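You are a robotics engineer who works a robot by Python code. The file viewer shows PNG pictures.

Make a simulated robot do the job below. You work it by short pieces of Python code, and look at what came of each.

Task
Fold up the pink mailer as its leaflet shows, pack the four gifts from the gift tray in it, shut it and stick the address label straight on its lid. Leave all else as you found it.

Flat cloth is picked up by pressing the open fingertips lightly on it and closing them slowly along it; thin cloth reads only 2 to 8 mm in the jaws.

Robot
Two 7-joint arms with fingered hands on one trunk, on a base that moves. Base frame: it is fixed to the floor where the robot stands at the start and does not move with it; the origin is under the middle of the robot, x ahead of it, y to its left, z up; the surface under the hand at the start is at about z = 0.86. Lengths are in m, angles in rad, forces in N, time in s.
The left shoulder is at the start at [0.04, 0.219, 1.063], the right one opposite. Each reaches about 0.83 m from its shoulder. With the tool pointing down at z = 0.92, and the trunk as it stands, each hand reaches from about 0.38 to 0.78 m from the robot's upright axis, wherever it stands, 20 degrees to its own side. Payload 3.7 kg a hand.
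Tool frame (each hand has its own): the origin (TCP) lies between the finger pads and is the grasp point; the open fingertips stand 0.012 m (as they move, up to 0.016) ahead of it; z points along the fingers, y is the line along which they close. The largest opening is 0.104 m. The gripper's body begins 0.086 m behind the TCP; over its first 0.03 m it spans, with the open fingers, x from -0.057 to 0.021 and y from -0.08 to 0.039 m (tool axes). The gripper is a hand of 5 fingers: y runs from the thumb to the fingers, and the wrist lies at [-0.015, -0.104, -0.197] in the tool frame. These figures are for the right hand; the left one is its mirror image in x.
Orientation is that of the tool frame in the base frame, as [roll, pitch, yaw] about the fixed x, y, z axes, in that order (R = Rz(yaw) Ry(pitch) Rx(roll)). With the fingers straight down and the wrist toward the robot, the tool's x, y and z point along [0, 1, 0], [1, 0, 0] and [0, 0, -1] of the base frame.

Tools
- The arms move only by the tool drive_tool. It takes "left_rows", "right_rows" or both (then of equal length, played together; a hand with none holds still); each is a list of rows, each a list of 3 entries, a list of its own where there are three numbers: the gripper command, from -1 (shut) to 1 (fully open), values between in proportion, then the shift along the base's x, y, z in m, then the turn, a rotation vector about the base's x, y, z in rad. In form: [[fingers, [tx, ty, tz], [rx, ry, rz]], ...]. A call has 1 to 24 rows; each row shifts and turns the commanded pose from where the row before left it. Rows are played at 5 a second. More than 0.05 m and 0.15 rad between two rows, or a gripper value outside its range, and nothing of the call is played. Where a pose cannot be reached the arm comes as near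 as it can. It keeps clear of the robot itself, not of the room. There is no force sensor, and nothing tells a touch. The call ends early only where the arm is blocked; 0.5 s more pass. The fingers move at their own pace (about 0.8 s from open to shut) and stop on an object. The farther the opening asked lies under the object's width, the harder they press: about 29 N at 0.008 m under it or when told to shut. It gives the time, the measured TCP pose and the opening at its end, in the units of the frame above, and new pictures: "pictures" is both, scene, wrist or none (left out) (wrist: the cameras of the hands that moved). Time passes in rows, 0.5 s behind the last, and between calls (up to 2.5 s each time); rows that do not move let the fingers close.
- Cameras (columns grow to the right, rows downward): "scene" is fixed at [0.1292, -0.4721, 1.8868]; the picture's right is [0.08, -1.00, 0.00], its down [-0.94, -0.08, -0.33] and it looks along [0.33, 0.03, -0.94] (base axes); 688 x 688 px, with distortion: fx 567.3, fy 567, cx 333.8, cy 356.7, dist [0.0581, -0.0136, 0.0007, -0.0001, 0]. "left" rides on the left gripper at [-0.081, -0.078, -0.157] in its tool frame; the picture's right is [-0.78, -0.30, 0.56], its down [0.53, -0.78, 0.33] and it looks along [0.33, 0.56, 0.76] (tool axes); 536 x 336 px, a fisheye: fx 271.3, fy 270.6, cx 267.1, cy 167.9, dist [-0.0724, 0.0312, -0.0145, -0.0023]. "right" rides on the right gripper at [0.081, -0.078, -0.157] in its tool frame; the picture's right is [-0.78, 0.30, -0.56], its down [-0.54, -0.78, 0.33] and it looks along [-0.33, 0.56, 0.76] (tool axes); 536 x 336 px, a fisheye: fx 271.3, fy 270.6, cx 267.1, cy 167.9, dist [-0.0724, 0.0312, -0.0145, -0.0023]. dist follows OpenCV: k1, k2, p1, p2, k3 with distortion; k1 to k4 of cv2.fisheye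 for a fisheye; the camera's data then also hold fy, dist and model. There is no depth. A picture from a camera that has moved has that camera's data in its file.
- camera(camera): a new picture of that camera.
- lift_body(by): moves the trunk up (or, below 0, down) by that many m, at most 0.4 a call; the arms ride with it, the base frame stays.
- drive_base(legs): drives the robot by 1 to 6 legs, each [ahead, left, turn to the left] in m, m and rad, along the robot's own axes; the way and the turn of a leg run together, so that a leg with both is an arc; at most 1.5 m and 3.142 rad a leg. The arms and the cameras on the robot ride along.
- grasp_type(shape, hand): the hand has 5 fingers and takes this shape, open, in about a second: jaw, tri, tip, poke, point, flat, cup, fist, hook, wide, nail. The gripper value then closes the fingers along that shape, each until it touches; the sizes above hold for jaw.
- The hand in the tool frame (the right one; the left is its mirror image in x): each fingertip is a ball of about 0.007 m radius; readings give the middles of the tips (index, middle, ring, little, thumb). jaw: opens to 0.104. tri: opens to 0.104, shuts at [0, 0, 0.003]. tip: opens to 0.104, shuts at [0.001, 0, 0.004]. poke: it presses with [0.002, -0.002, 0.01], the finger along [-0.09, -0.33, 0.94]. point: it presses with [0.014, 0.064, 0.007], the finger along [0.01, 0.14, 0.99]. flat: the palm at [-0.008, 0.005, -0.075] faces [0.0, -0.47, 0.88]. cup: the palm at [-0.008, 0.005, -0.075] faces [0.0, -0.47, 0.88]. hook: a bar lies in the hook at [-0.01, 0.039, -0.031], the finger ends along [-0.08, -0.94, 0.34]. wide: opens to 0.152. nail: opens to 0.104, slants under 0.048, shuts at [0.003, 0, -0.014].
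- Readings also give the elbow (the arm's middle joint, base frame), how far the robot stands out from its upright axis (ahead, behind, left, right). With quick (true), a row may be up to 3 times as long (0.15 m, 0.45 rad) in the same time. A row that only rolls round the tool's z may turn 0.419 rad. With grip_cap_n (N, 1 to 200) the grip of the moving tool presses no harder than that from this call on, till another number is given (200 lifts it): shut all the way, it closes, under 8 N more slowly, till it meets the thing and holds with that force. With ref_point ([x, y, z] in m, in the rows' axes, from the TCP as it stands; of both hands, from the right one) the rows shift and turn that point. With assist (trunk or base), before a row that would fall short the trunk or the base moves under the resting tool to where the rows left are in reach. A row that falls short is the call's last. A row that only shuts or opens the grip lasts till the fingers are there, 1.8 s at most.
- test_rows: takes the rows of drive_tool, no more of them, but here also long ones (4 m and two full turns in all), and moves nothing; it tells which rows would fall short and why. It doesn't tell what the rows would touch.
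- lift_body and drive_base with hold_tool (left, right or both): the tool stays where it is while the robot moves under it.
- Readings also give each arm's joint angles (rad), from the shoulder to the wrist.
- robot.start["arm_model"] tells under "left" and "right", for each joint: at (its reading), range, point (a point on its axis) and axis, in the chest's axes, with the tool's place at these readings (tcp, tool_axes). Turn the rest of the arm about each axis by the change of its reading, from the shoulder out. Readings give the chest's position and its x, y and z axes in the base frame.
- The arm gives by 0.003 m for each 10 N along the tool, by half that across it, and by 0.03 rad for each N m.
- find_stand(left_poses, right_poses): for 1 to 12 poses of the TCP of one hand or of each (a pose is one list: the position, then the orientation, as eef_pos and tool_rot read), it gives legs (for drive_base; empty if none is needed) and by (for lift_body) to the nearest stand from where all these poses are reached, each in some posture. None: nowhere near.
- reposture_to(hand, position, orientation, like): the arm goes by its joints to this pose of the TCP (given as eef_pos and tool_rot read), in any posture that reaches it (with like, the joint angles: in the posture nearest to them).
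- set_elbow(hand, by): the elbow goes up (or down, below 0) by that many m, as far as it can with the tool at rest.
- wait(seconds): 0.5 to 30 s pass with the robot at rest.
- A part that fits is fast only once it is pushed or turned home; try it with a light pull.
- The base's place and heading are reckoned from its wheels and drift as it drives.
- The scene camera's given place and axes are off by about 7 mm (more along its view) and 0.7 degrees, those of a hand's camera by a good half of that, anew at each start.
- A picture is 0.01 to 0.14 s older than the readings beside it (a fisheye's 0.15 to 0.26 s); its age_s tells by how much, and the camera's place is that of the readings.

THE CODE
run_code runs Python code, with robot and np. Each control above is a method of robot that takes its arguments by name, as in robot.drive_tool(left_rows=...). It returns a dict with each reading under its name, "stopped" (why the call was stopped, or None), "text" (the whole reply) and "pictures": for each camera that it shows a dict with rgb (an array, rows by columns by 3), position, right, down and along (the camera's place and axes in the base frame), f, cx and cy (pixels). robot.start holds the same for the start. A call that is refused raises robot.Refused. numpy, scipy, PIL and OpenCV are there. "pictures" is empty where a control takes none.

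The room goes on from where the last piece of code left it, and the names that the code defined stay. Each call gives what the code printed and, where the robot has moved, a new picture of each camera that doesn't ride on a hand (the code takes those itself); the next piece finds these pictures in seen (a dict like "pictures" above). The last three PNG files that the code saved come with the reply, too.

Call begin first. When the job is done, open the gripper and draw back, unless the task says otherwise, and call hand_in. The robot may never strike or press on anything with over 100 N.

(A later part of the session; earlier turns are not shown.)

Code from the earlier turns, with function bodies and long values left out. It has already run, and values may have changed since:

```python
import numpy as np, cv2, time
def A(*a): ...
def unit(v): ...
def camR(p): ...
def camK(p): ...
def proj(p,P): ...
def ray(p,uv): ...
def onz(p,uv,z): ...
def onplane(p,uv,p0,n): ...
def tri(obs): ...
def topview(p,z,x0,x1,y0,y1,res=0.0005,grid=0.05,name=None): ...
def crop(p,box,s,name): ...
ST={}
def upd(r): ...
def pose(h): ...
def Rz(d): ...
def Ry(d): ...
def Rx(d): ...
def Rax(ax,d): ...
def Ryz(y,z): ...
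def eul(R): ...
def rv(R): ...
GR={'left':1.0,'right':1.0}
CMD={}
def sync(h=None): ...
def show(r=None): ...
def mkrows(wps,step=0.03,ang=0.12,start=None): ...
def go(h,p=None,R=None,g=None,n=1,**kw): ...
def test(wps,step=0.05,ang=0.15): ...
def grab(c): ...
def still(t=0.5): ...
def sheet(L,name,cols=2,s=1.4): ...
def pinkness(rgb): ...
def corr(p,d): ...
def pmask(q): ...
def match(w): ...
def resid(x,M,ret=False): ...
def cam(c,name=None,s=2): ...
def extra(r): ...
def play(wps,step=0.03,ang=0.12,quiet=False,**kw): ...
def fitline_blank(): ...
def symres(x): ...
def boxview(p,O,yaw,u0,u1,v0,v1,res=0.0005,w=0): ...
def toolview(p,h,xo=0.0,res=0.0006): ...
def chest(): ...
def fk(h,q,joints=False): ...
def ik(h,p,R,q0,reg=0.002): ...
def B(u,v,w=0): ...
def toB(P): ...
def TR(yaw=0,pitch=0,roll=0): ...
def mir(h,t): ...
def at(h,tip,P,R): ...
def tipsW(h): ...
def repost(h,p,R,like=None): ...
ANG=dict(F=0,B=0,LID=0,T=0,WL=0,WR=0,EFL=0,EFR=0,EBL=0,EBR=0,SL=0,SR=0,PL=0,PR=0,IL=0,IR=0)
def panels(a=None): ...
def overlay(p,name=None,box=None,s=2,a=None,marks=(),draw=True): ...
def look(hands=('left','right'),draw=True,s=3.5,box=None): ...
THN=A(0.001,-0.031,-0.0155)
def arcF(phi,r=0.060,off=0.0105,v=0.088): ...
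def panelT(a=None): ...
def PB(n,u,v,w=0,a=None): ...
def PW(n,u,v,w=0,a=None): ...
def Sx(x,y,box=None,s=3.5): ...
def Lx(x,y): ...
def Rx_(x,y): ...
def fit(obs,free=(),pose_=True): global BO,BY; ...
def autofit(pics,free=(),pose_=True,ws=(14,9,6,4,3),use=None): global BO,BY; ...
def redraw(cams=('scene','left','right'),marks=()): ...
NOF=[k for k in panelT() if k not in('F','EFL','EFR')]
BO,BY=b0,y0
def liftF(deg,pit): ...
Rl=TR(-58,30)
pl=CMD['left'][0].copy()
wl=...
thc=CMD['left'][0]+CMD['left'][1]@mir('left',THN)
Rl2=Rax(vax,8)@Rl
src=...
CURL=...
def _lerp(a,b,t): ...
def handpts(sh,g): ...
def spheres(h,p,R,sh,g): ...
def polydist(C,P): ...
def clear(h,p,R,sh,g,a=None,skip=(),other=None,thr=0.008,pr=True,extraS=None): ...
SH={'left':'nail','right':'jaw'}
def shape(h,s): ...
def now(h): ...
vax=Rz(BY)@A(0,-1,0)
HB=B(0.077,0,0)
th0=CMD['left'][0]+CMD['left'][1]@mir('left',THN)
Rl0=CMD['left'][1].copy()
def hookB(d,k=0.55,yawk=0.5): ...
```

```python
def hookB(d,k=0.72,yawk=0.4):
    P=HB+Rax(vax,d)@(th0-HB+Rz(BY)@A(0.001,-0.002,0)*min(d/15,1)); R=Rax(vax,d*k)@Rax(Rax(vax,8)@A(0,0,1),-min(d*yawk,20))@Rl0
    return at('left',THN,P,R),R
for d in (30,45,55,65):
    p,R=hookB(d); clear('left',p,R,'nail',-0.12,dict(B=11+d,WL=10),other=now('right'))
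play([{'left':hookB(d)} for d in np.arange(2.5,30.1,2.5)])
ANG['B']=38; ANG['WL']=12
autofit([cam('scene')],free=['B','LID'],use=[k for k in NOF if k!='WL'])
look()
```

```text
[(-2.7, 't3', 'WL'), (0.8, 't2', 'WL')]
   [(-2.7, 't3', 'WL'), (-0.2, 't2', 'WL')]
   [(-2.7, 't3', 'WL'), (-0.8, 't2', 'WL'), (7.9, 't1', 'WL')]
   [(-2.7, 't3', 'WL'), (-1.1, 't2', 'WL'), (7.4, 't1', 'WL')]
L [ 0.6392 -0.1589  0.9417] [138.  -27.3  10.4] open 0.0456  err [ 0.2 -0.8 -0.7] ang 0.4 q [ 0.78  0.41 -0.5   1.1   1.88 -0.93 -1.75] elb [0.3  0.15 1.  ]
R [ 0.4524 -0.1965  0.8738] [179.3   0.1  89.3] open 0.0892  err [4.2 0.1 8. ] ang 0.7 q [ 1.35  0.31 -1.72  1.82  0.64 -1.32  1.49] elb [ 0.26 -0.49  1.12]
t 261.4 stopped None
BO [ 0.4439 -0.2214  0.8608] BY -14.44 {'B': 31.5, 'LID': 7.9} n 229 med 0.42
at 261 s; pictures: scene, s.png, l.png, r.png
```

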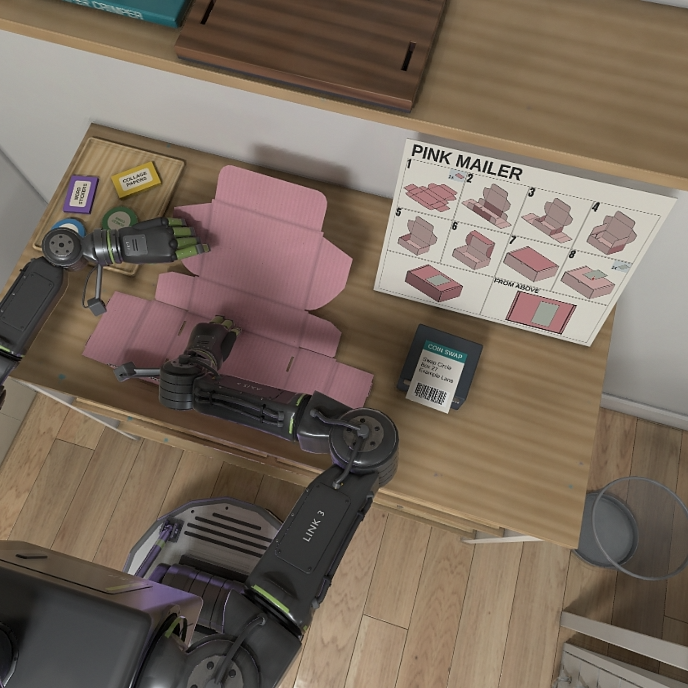

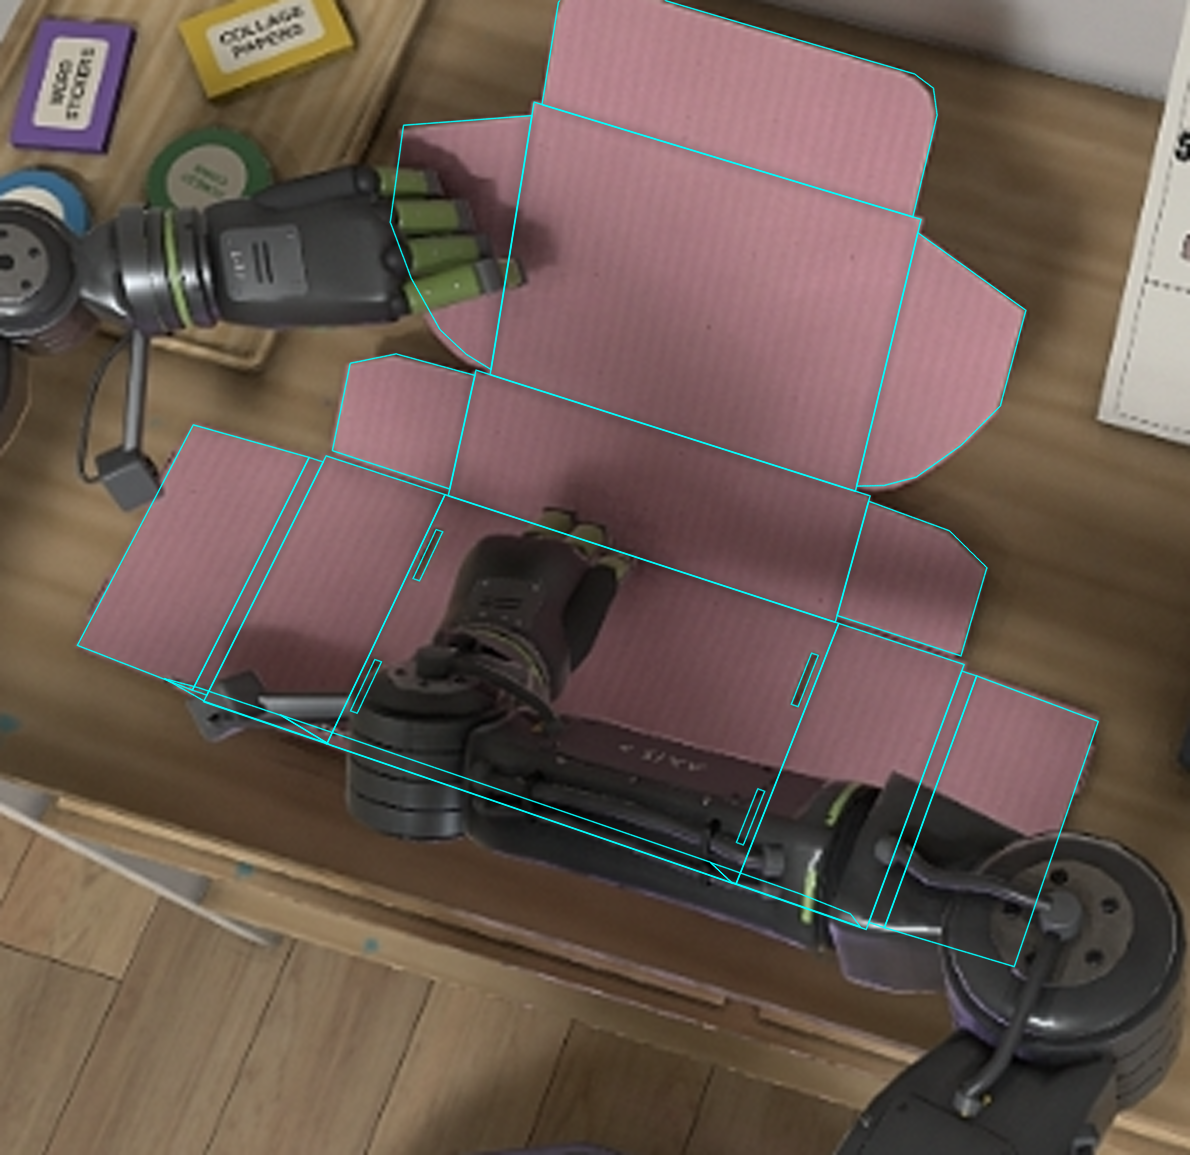

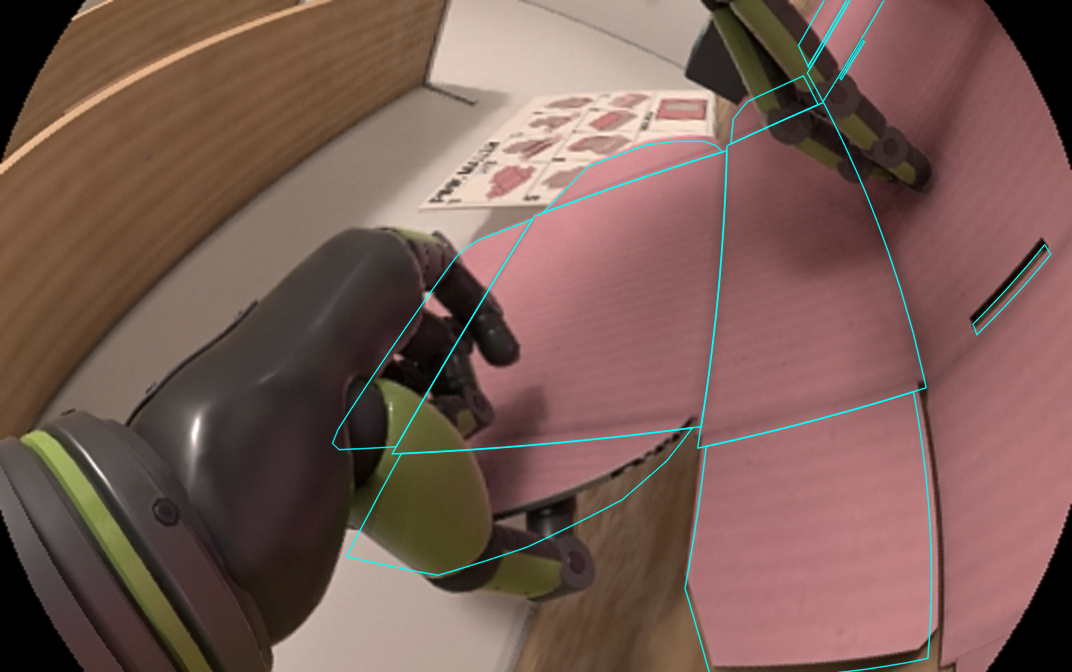

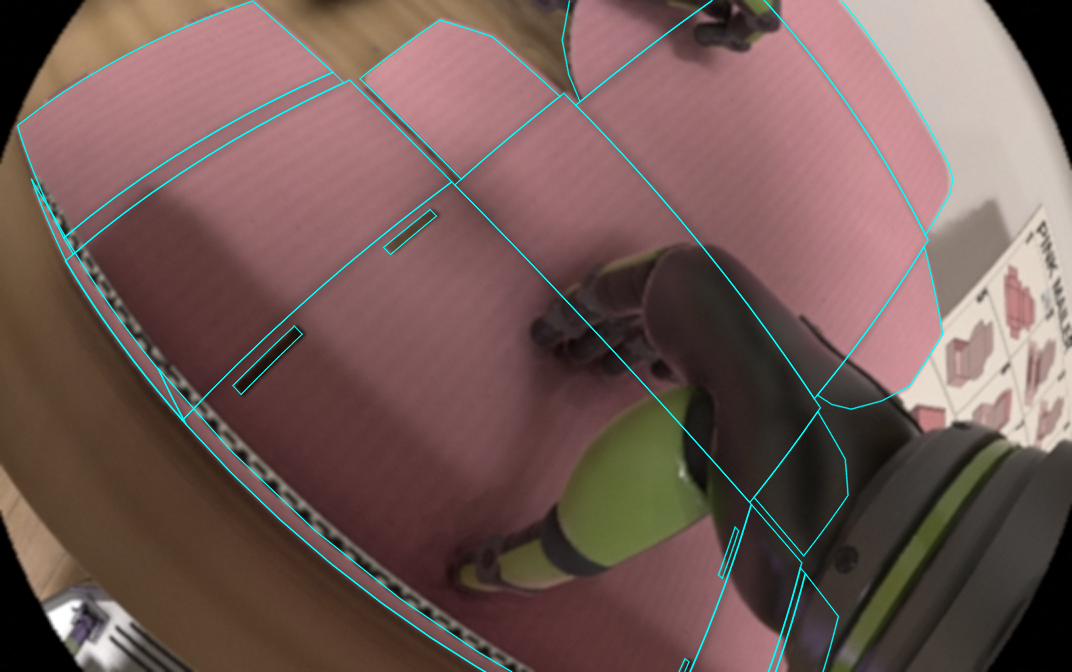

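```python
play([{'left':hookB(d)} for d in np.arange(27,2,-3)])
ANG['B']=18; ANG['LID']=0; ANG['WL']=0
autofit([cam('scene'),cam('right')],free=['B','LID','WL'],use=NOF)
look()
```

```text
L [ 0.6707 -0.1615  0.8925] [144.3  -8.7  18.6] open 0.0449  err [ 0.6 -0.3 -0.3] ang 0.4 q [ 0.88  0.33 -0.57  0.84  1.81 -0.87 -1.47] elb [0.32 0.12 1.01]
R [ 0.4524 -0.1966  0.8738] [179.3   0.1  89.3] open 0.0892  err [4.2 0.  8. ] ang 0.7 q [ 1.35  0.31 -1.72  1.82  0.64 -1.32  1.49] elb [ 0.26 -0.49  1.12]
t 263.7 stopped None
BO [ 0.4442 -0.2217  0.8608] BY -14.42 {'B': 15.9, 'LID': -2.0, 'WL': 8.9} n 351 med 0.32
at 264 s; pictures: scene, s.png, l.png, r.png
```

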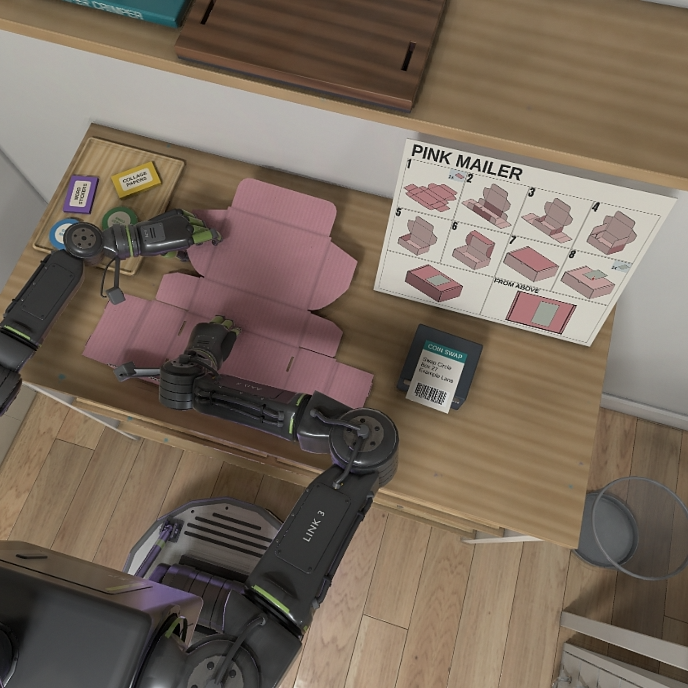

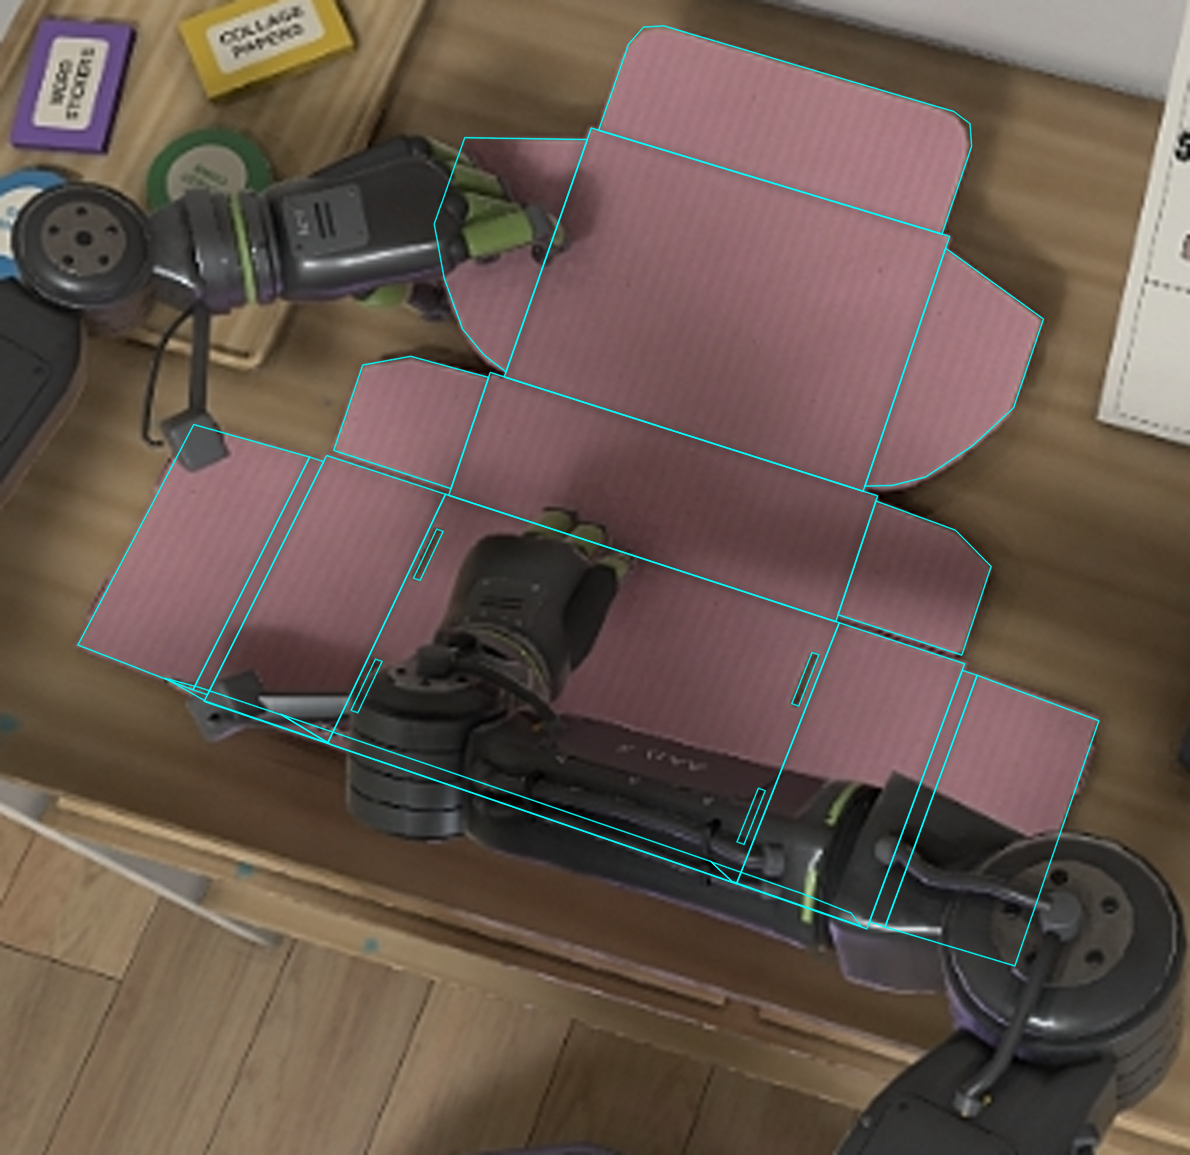

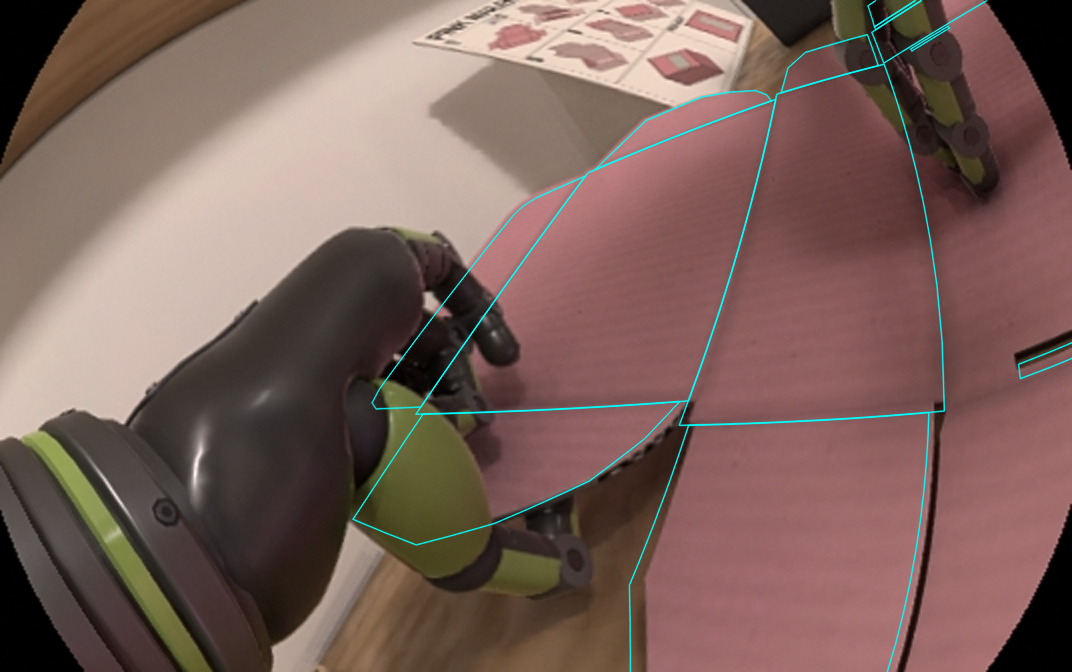

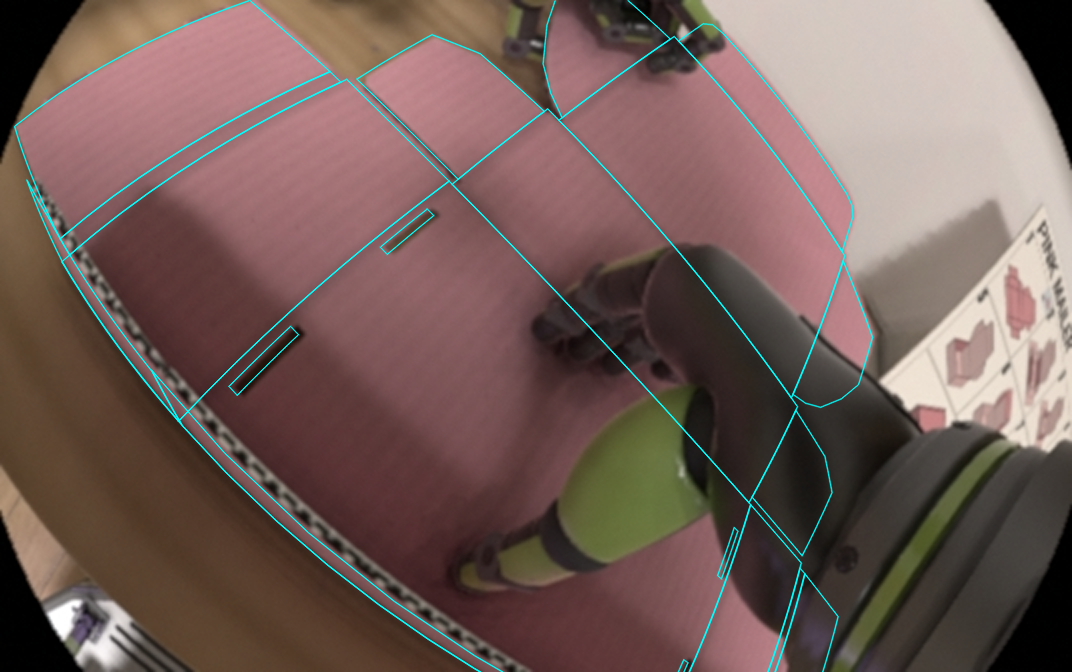

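```python
vax=Rz(BY)@A(0,-1,0)
Tn=panelT()['WL']; tf=np.linalg.inv(Tn)@np.r_[toB(tipsW('left')[4]),1]; print(tf)
def hookB2(b,uf,vf,wl=14):
    a=dict(B=b,LID=2,WL=wl); k=(b-11)*0.75
    R=Rax(vax,8+k)@Rz(-min((b-11)*0.3,12))@TR(-56,30)
    return at('left',THN,PW('WL',uf,vf,-0.0105,a),R),R,a
path=[(19,0.187,0.143),(22,0.182,0.139),(25,0.177,0.134),(28,0.173,0.130),(31,0.171,0.127)]+[(b,0.171,0.127) for b in range(34,83,3)]
for x in path[:5]+path[8::4]:
    p,R,a=hookB2(*x); print(x); clear('left',p,R,'nail',-0.12,a,other=now('right'),thr=0.006)
test([{'left':hookB2(*x)[:2]} for x in path]);
```

```text
[ 0.1883  0.1417 -0.0089  1.    ]
(19, 0.187, 0.143)
   [(1.4, 't3', 'WL')]
(22, 0.182, 0.139)
   [(1.4, 't3', 'WL')]
(25, 0.177, 0.134)
   [(1.4, 't3', 'WL'), (5.2, 't2', 'WL')]
(28, 0.173, 0.13)
   [(1.5, 't3', 'WL'), (4.5, 't2', 'WL')]
(31, 0.171, 0.127)
   [(1.5, 't3', 'WL'), (3.3, 't2', 'WL'), (5.1, 't2', 'EBL')]
(43, 0.171, 0.127)
   [(1.5, 't3', 'WL'), (2.7, 't2', 'WL')]
(55, 0.171, 0.127)
   [(1.5, 't3', 'WL'), (2.1, 't2', 'WL')]
(67, 0.171, 0.127)
   [(1.5, 't3', 'WL'), (1.7, 't2', 'WL'), (4.4, 'l2', 'WL'), (4.4, 'r2', 'WL'), (4.9, 'l3', 'WL'), (4.9, 'r3', 'WL')]
(79, 0.171, 0.127)
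   [(1.3, 't2', 'WL'), (1.5, 't3', 'WL'), (1.8, 'l2', 'WL'), (2.3, 'l3', 'WL'), (2.3, 'r2', 'WL'), (2.8, 'r3', 'WL'), (5.0, 'm2', 'WL')]
every row is in reach
left fingertips at the last pose, as now bent (base frame): [[0.541, -0.164, 0.984], [0.538, -0.116, 0.984], [0.543, -0.105, 0.997], [0.545, -0.098, 1.007], [0.569, -0.121, 0.953]]
at 264 s; pictures: scene
```

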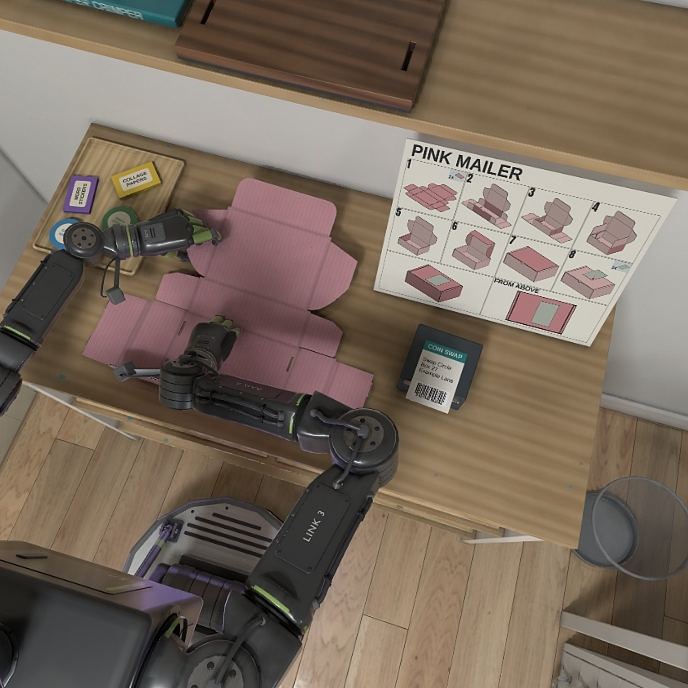

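```python
SBOX=(60,140,400,480)
play([{'left':hookB2(*x)[:2],'n':2 if i<5 else 1} for i,x in enumerate(path[:11])])
ANG.update(B=46,LID=2,WL=14)
autofit([cam('scene'),cam('right')],free=['B','LID','WL'],use=NOF)
look()
```

```text
L [ 0.617  -0.1654  0.9372] [133.8 -33.3  13. ] open 0.0456  err [ 0.8 -0.  -1.7] ang 0.3 q [ 0.65  0.42 -0.46  1.26  1.89 -0.85 -1.85] elb [0.28 0.16 0.97]
R [ 0.4526 -0.1967  0.8736] [179.2   0.2  89.3] open 0.087  err [ 4.4 -0.1  7.8] ang 0.9 q [ 1.35  0.31 -1.72  1.82  0.64 -1.32  1.49] elb [ 0.26 -0.49  1.12]
t 267.3 stopped None
BO [ 0.4439 -0.2222  0.8608] BY -14.40 {'B': 43.7, 'LID': 2.5, 'WL': 17.8} n 331 med 0.42
at 267 s; pictures: scene, s.png, l.png, r.png
```

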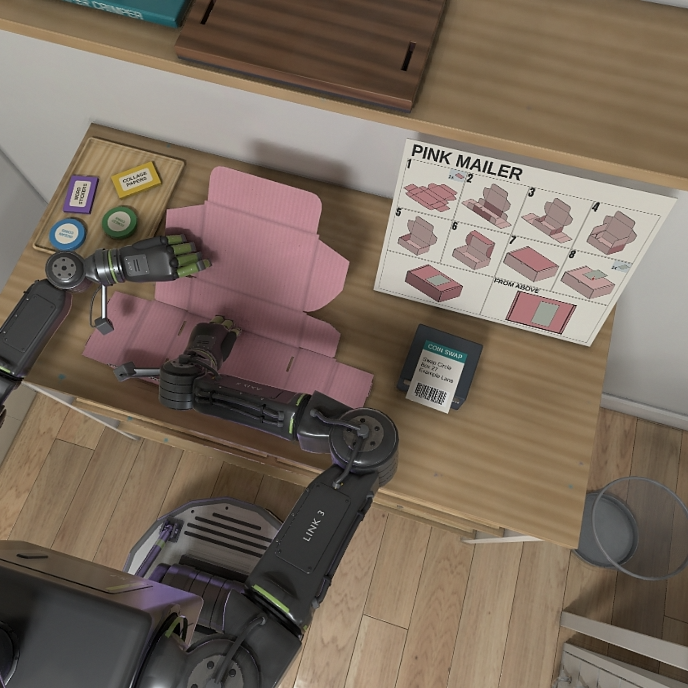

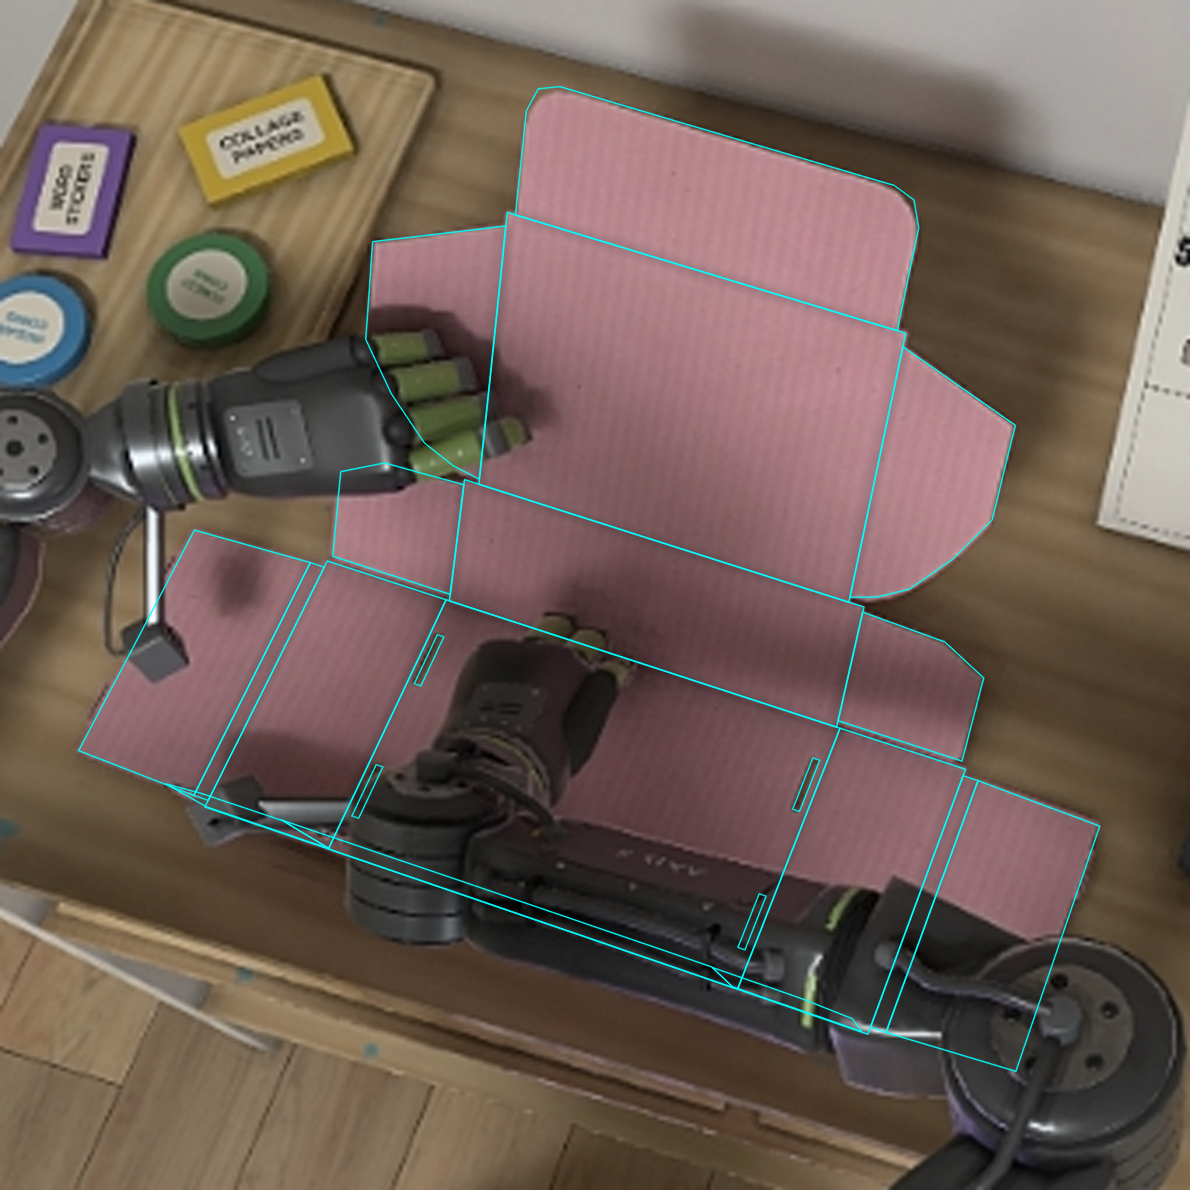

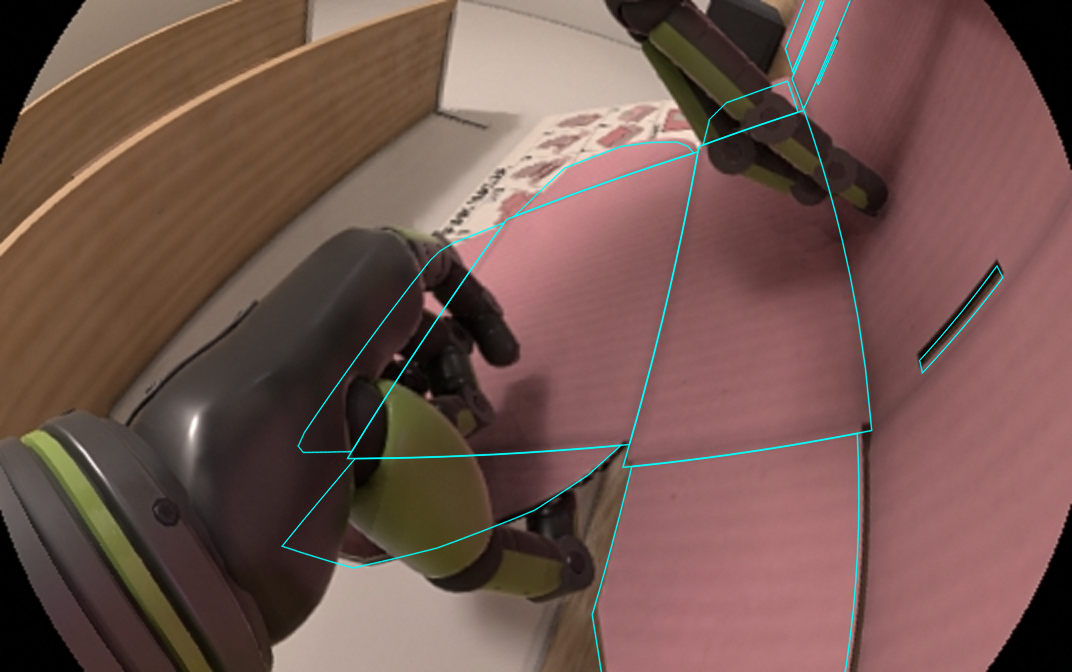

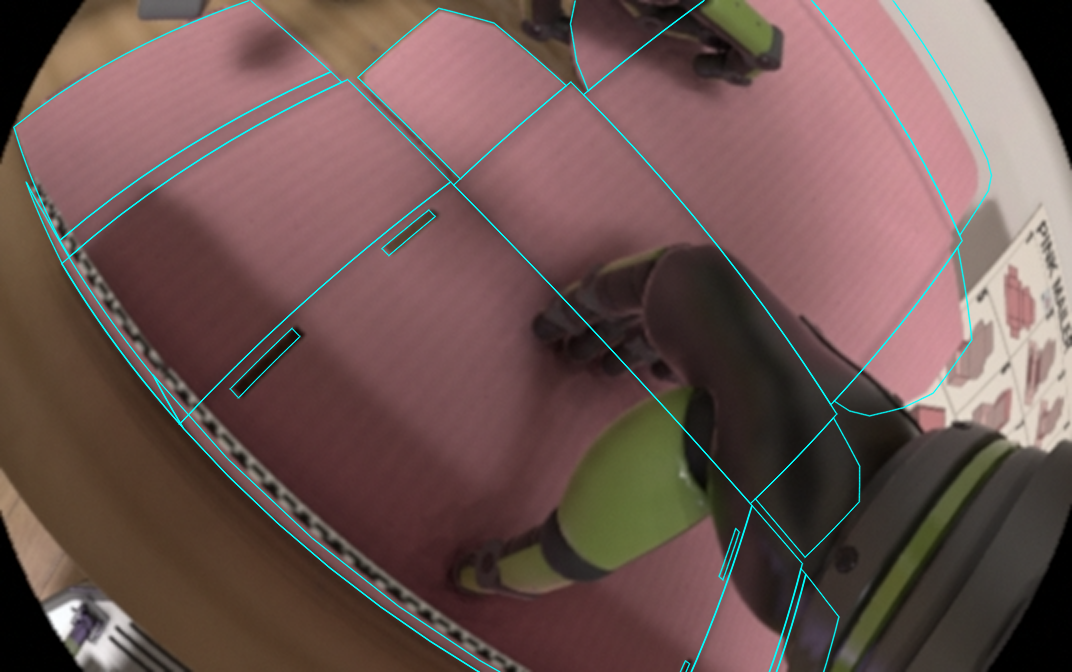

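```python
path2=[(b,0.171,0.127) for b in range(52,87,3)]
for x in path2[-2:]:
    p,R,a=hookB2(*x); clear('left',p,R,'nail',-0.12,a,other=now('right'),thr=0.006)
clear(*now('right'),a=dict(B=86,LID=5),skip=('i3','m3','t3','r3'))
play([{'left':hookB2(*x)[:2]} for x in path2[:6]])
if ST['left_elbow'][2]<0.95: upd(robot.set_elbow(hand='left',by=0.05)); show()
play([{'left':hookB2(*x)[:2]} for x in path2[6:]])
ANG.update(B=82,LID=5,WL=18)
look()
```

```text
[(1.1, 'l2', 'WL'), (1.2, 't2', 'WL'), (1.5, 't3', 'WL'), (1.6, 'l3', 'WL'), (1.7, 'r2', 'WL'), (2.2, 'r3', 'WL'), (4.7, 'm2', 'WL')]
   [(0.4, 'l2', 'WL'), (0.9, 'l3', 'WL'), (1.1, 't2', 'WL'), (1.2, 'r2', 'WL'), (1.5, 't3', 'WL'), (1.7, 'r3', 'WL'), (4.3, 'm2', 'WL')]
   [(6.4, 'r2', 'B'), (6.7, 'm2', 'B')]
L [ 0.5886 -0.1584  0.9586] [125.6 -45.4  18. ] open 0.0448  err [-1.1  0.8  1. ] ang 0.3 q [ 0.51  0.44 -0.37  1.44  1.95 -0.81 -2.09] elb [0.25 0.17 0.95]
R [ 0.4525 -0.1967  0.8736] [179.2   0.2  89.3] open 0.087  err [ 4.3 -0.1  7.8] ang 0.9 q [ 1.35  0.31 -1.72  1.82  0.64 -1.32  1.49] elb [ 0.26 -0.49  1.12]
t 269.0 stopped None
L [ 0.5899 -0.1604  0.958 ] [125.8 -45.4  17.7] open 0.0453  err [ 0.2 -1.2  0.4] ang 0.2 q [ 0.66  0.64 -0.75  1.44  2.4  -0.6  -2.31] elb [0.28 0.22 0.99]
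R [ 0.4525 -0.1967  0.8735] [179.2   0.2  89.3] open 0.0869  err [ 4.3 -0.1  7.7] ang 0.9 q [ 1.35  0.31 -1.72  1.82  0.64 -1.32  1.49] elb [ 0.26 -0.49  1.12]
t 270.2 stopped None
L [ 0.5598 -0.1517  0.9693] [113.  -56.1  27.6] open 0.0453  err [ 0.4 -0.3  1.7] ang 0.2 q [ 0.44  0.57 -0.52  1.55  2.34 -0.67 -2.55] elb [0.23 0.21 0.96]
R [ 0.4525 -0.1967  0.8735] [179.2   0.2  89.3] open 0.0869  err [ 4.3 -0.1  7.7] ang 0.9 q [ 1.35  0.31 -1.72  1.82  0.64 -1.32  1.49] elb [ 0.26 -0.49  1.12]
t 271.9 stopped None
at 272 s; pictures: scene, s.png, l.png, r.png
```

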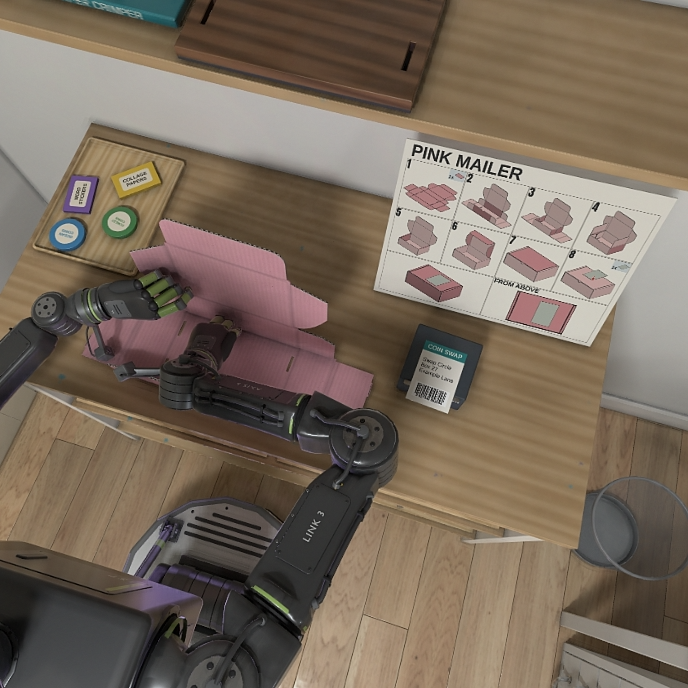

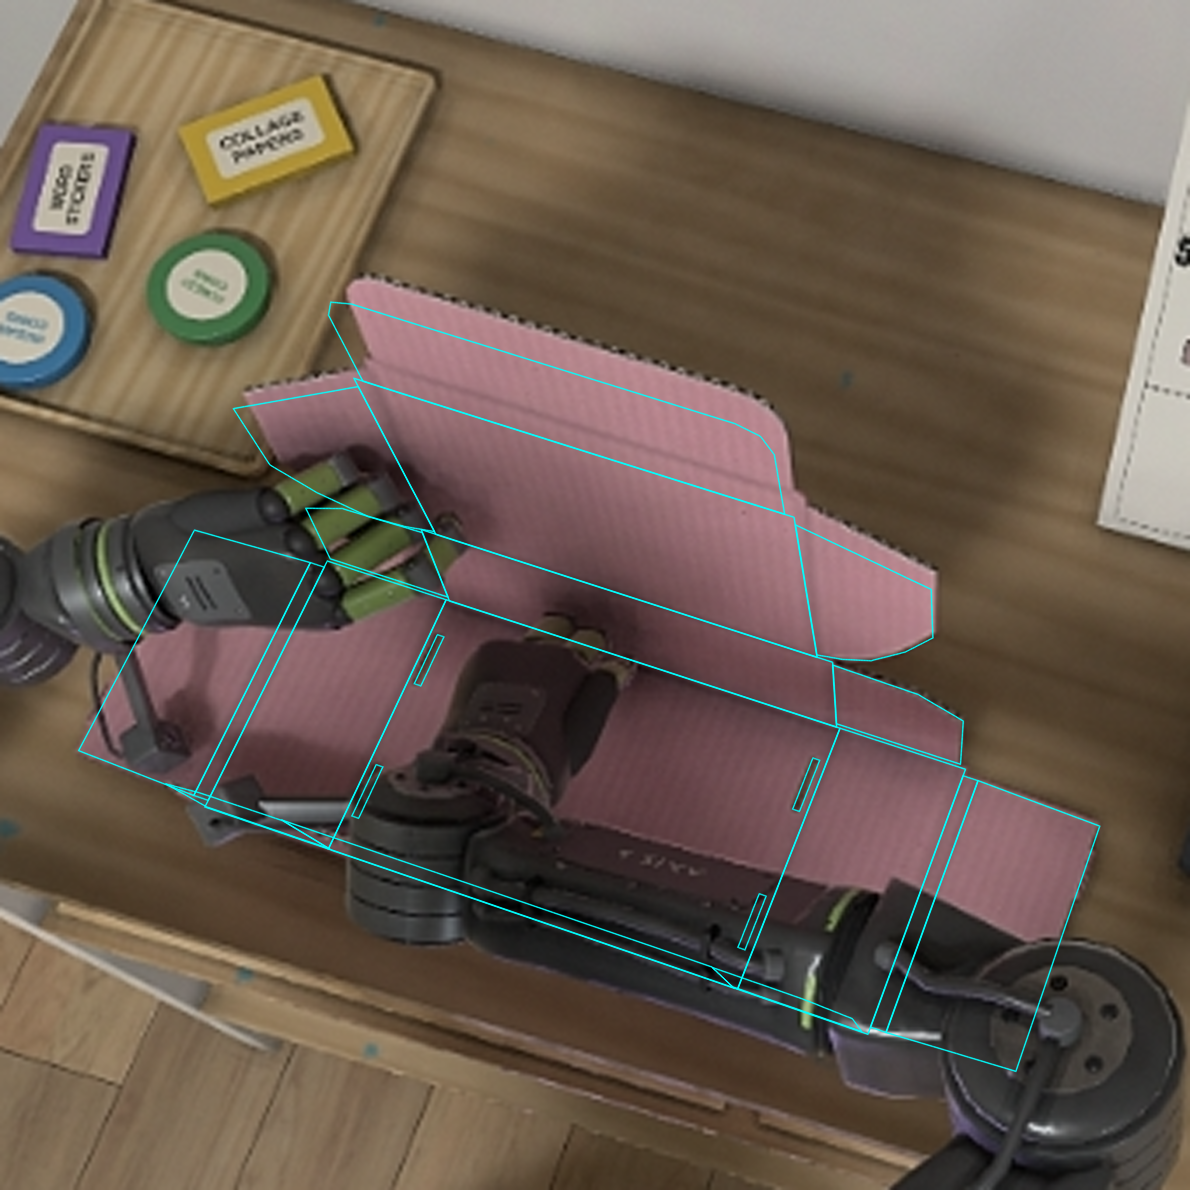

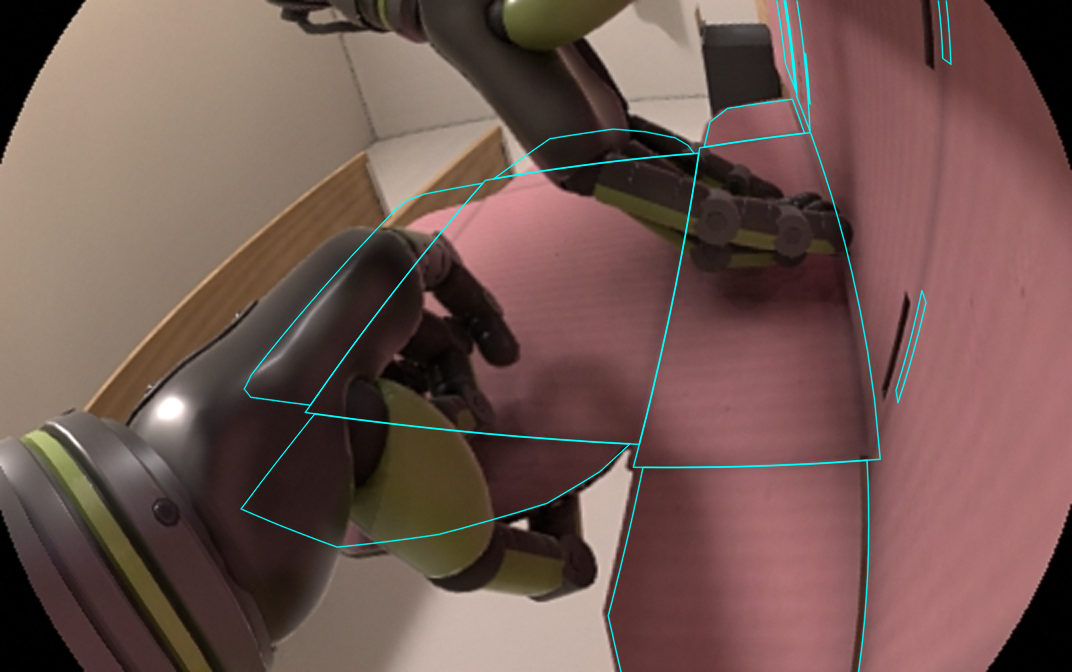

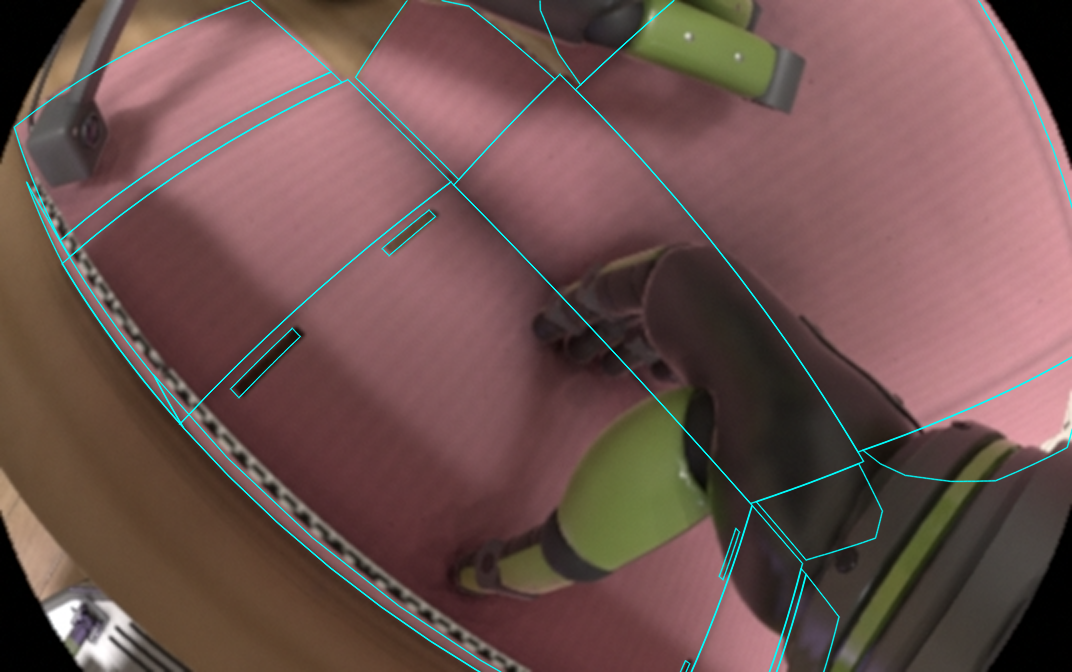

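```python
play([{'left':hookB2(b,0.171,0.127)[:2]} for b in range(82,57,-3)])
ANG.update(B=61,LID=0,WL=9)
autofit([cam('scene')],free=['B','LID','WL'],use=NOF)
look(('left',))
def unhook(uf,vf,wf):
    k=(58-11)*0.75; R=Rax(vax,8+k)@Rz(-12)@TR(-56,30)
    return at('left',THN,PW('WL',uf,vf,wf),R),R
UH=[(0.170,0.135,-0.013),(0.170,0.150,-0.014),(0.171,0.168,-0.014),(0.172,0.19,-0.010),(0.172,0.20,0.02),(0.16,0.22,0.05)]
for x in UH: clear('left',*unhook(*x),'nail',-0.12,other=now('right'),thr=0.006)
```

```text
L [ 0.6031 -0.1629  0.95  ] [130.5 -39.5  14.4] open 0.0456  err [-0.2 -0.2  0.8] ang 0.3 q [ 0.71  0.59 -0.74  1.35  2.27 -0.65 -2.11] elb [0.28 0.2  0.99]
R [ 0.4524 -0.1967  0.8736] [179.2   0.2  89.3] open 0.0869  err [ 4.2 -0.1  7.8] ang 0.9 q [ 1.35  0.31 -1.72  1.82  0.64 -1.32  1.49] elb [ 0.26 -0.49  1.12]
t 274.2 stopped None
BO [ 0.4446 -0.2228  0.8608] BY -14.27 {'B': 58.1, 'LID': -0.2, 'WL': 8.7} n 226 med 0.40
   [(4.0, 't3', 'WL'), (4.8, 'm2', 'WL'), (5.0, 'r2', 'WL'), (5.3, 'm3', 'WL'), (5.5, 'r3', 'WL'), (5.7, 'i3', 'LID')]
   [(3.8, 'm2', 'WL'), (4.0, 'r2', 'WL'), (4.3, 'm3', 'WL'), (4.5, 'r3', 'WL'), (5.9, 'l2', 'WL')]
   [(3.8, 'm2', 'WL'), (4.1, 'r2', 'WL'), (4.3, 'm3', 'WL'), (4.6, 'r3', 'WL')]
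   []
   []
   []
at 274 s; pictures: scene, s.png, l.png
```

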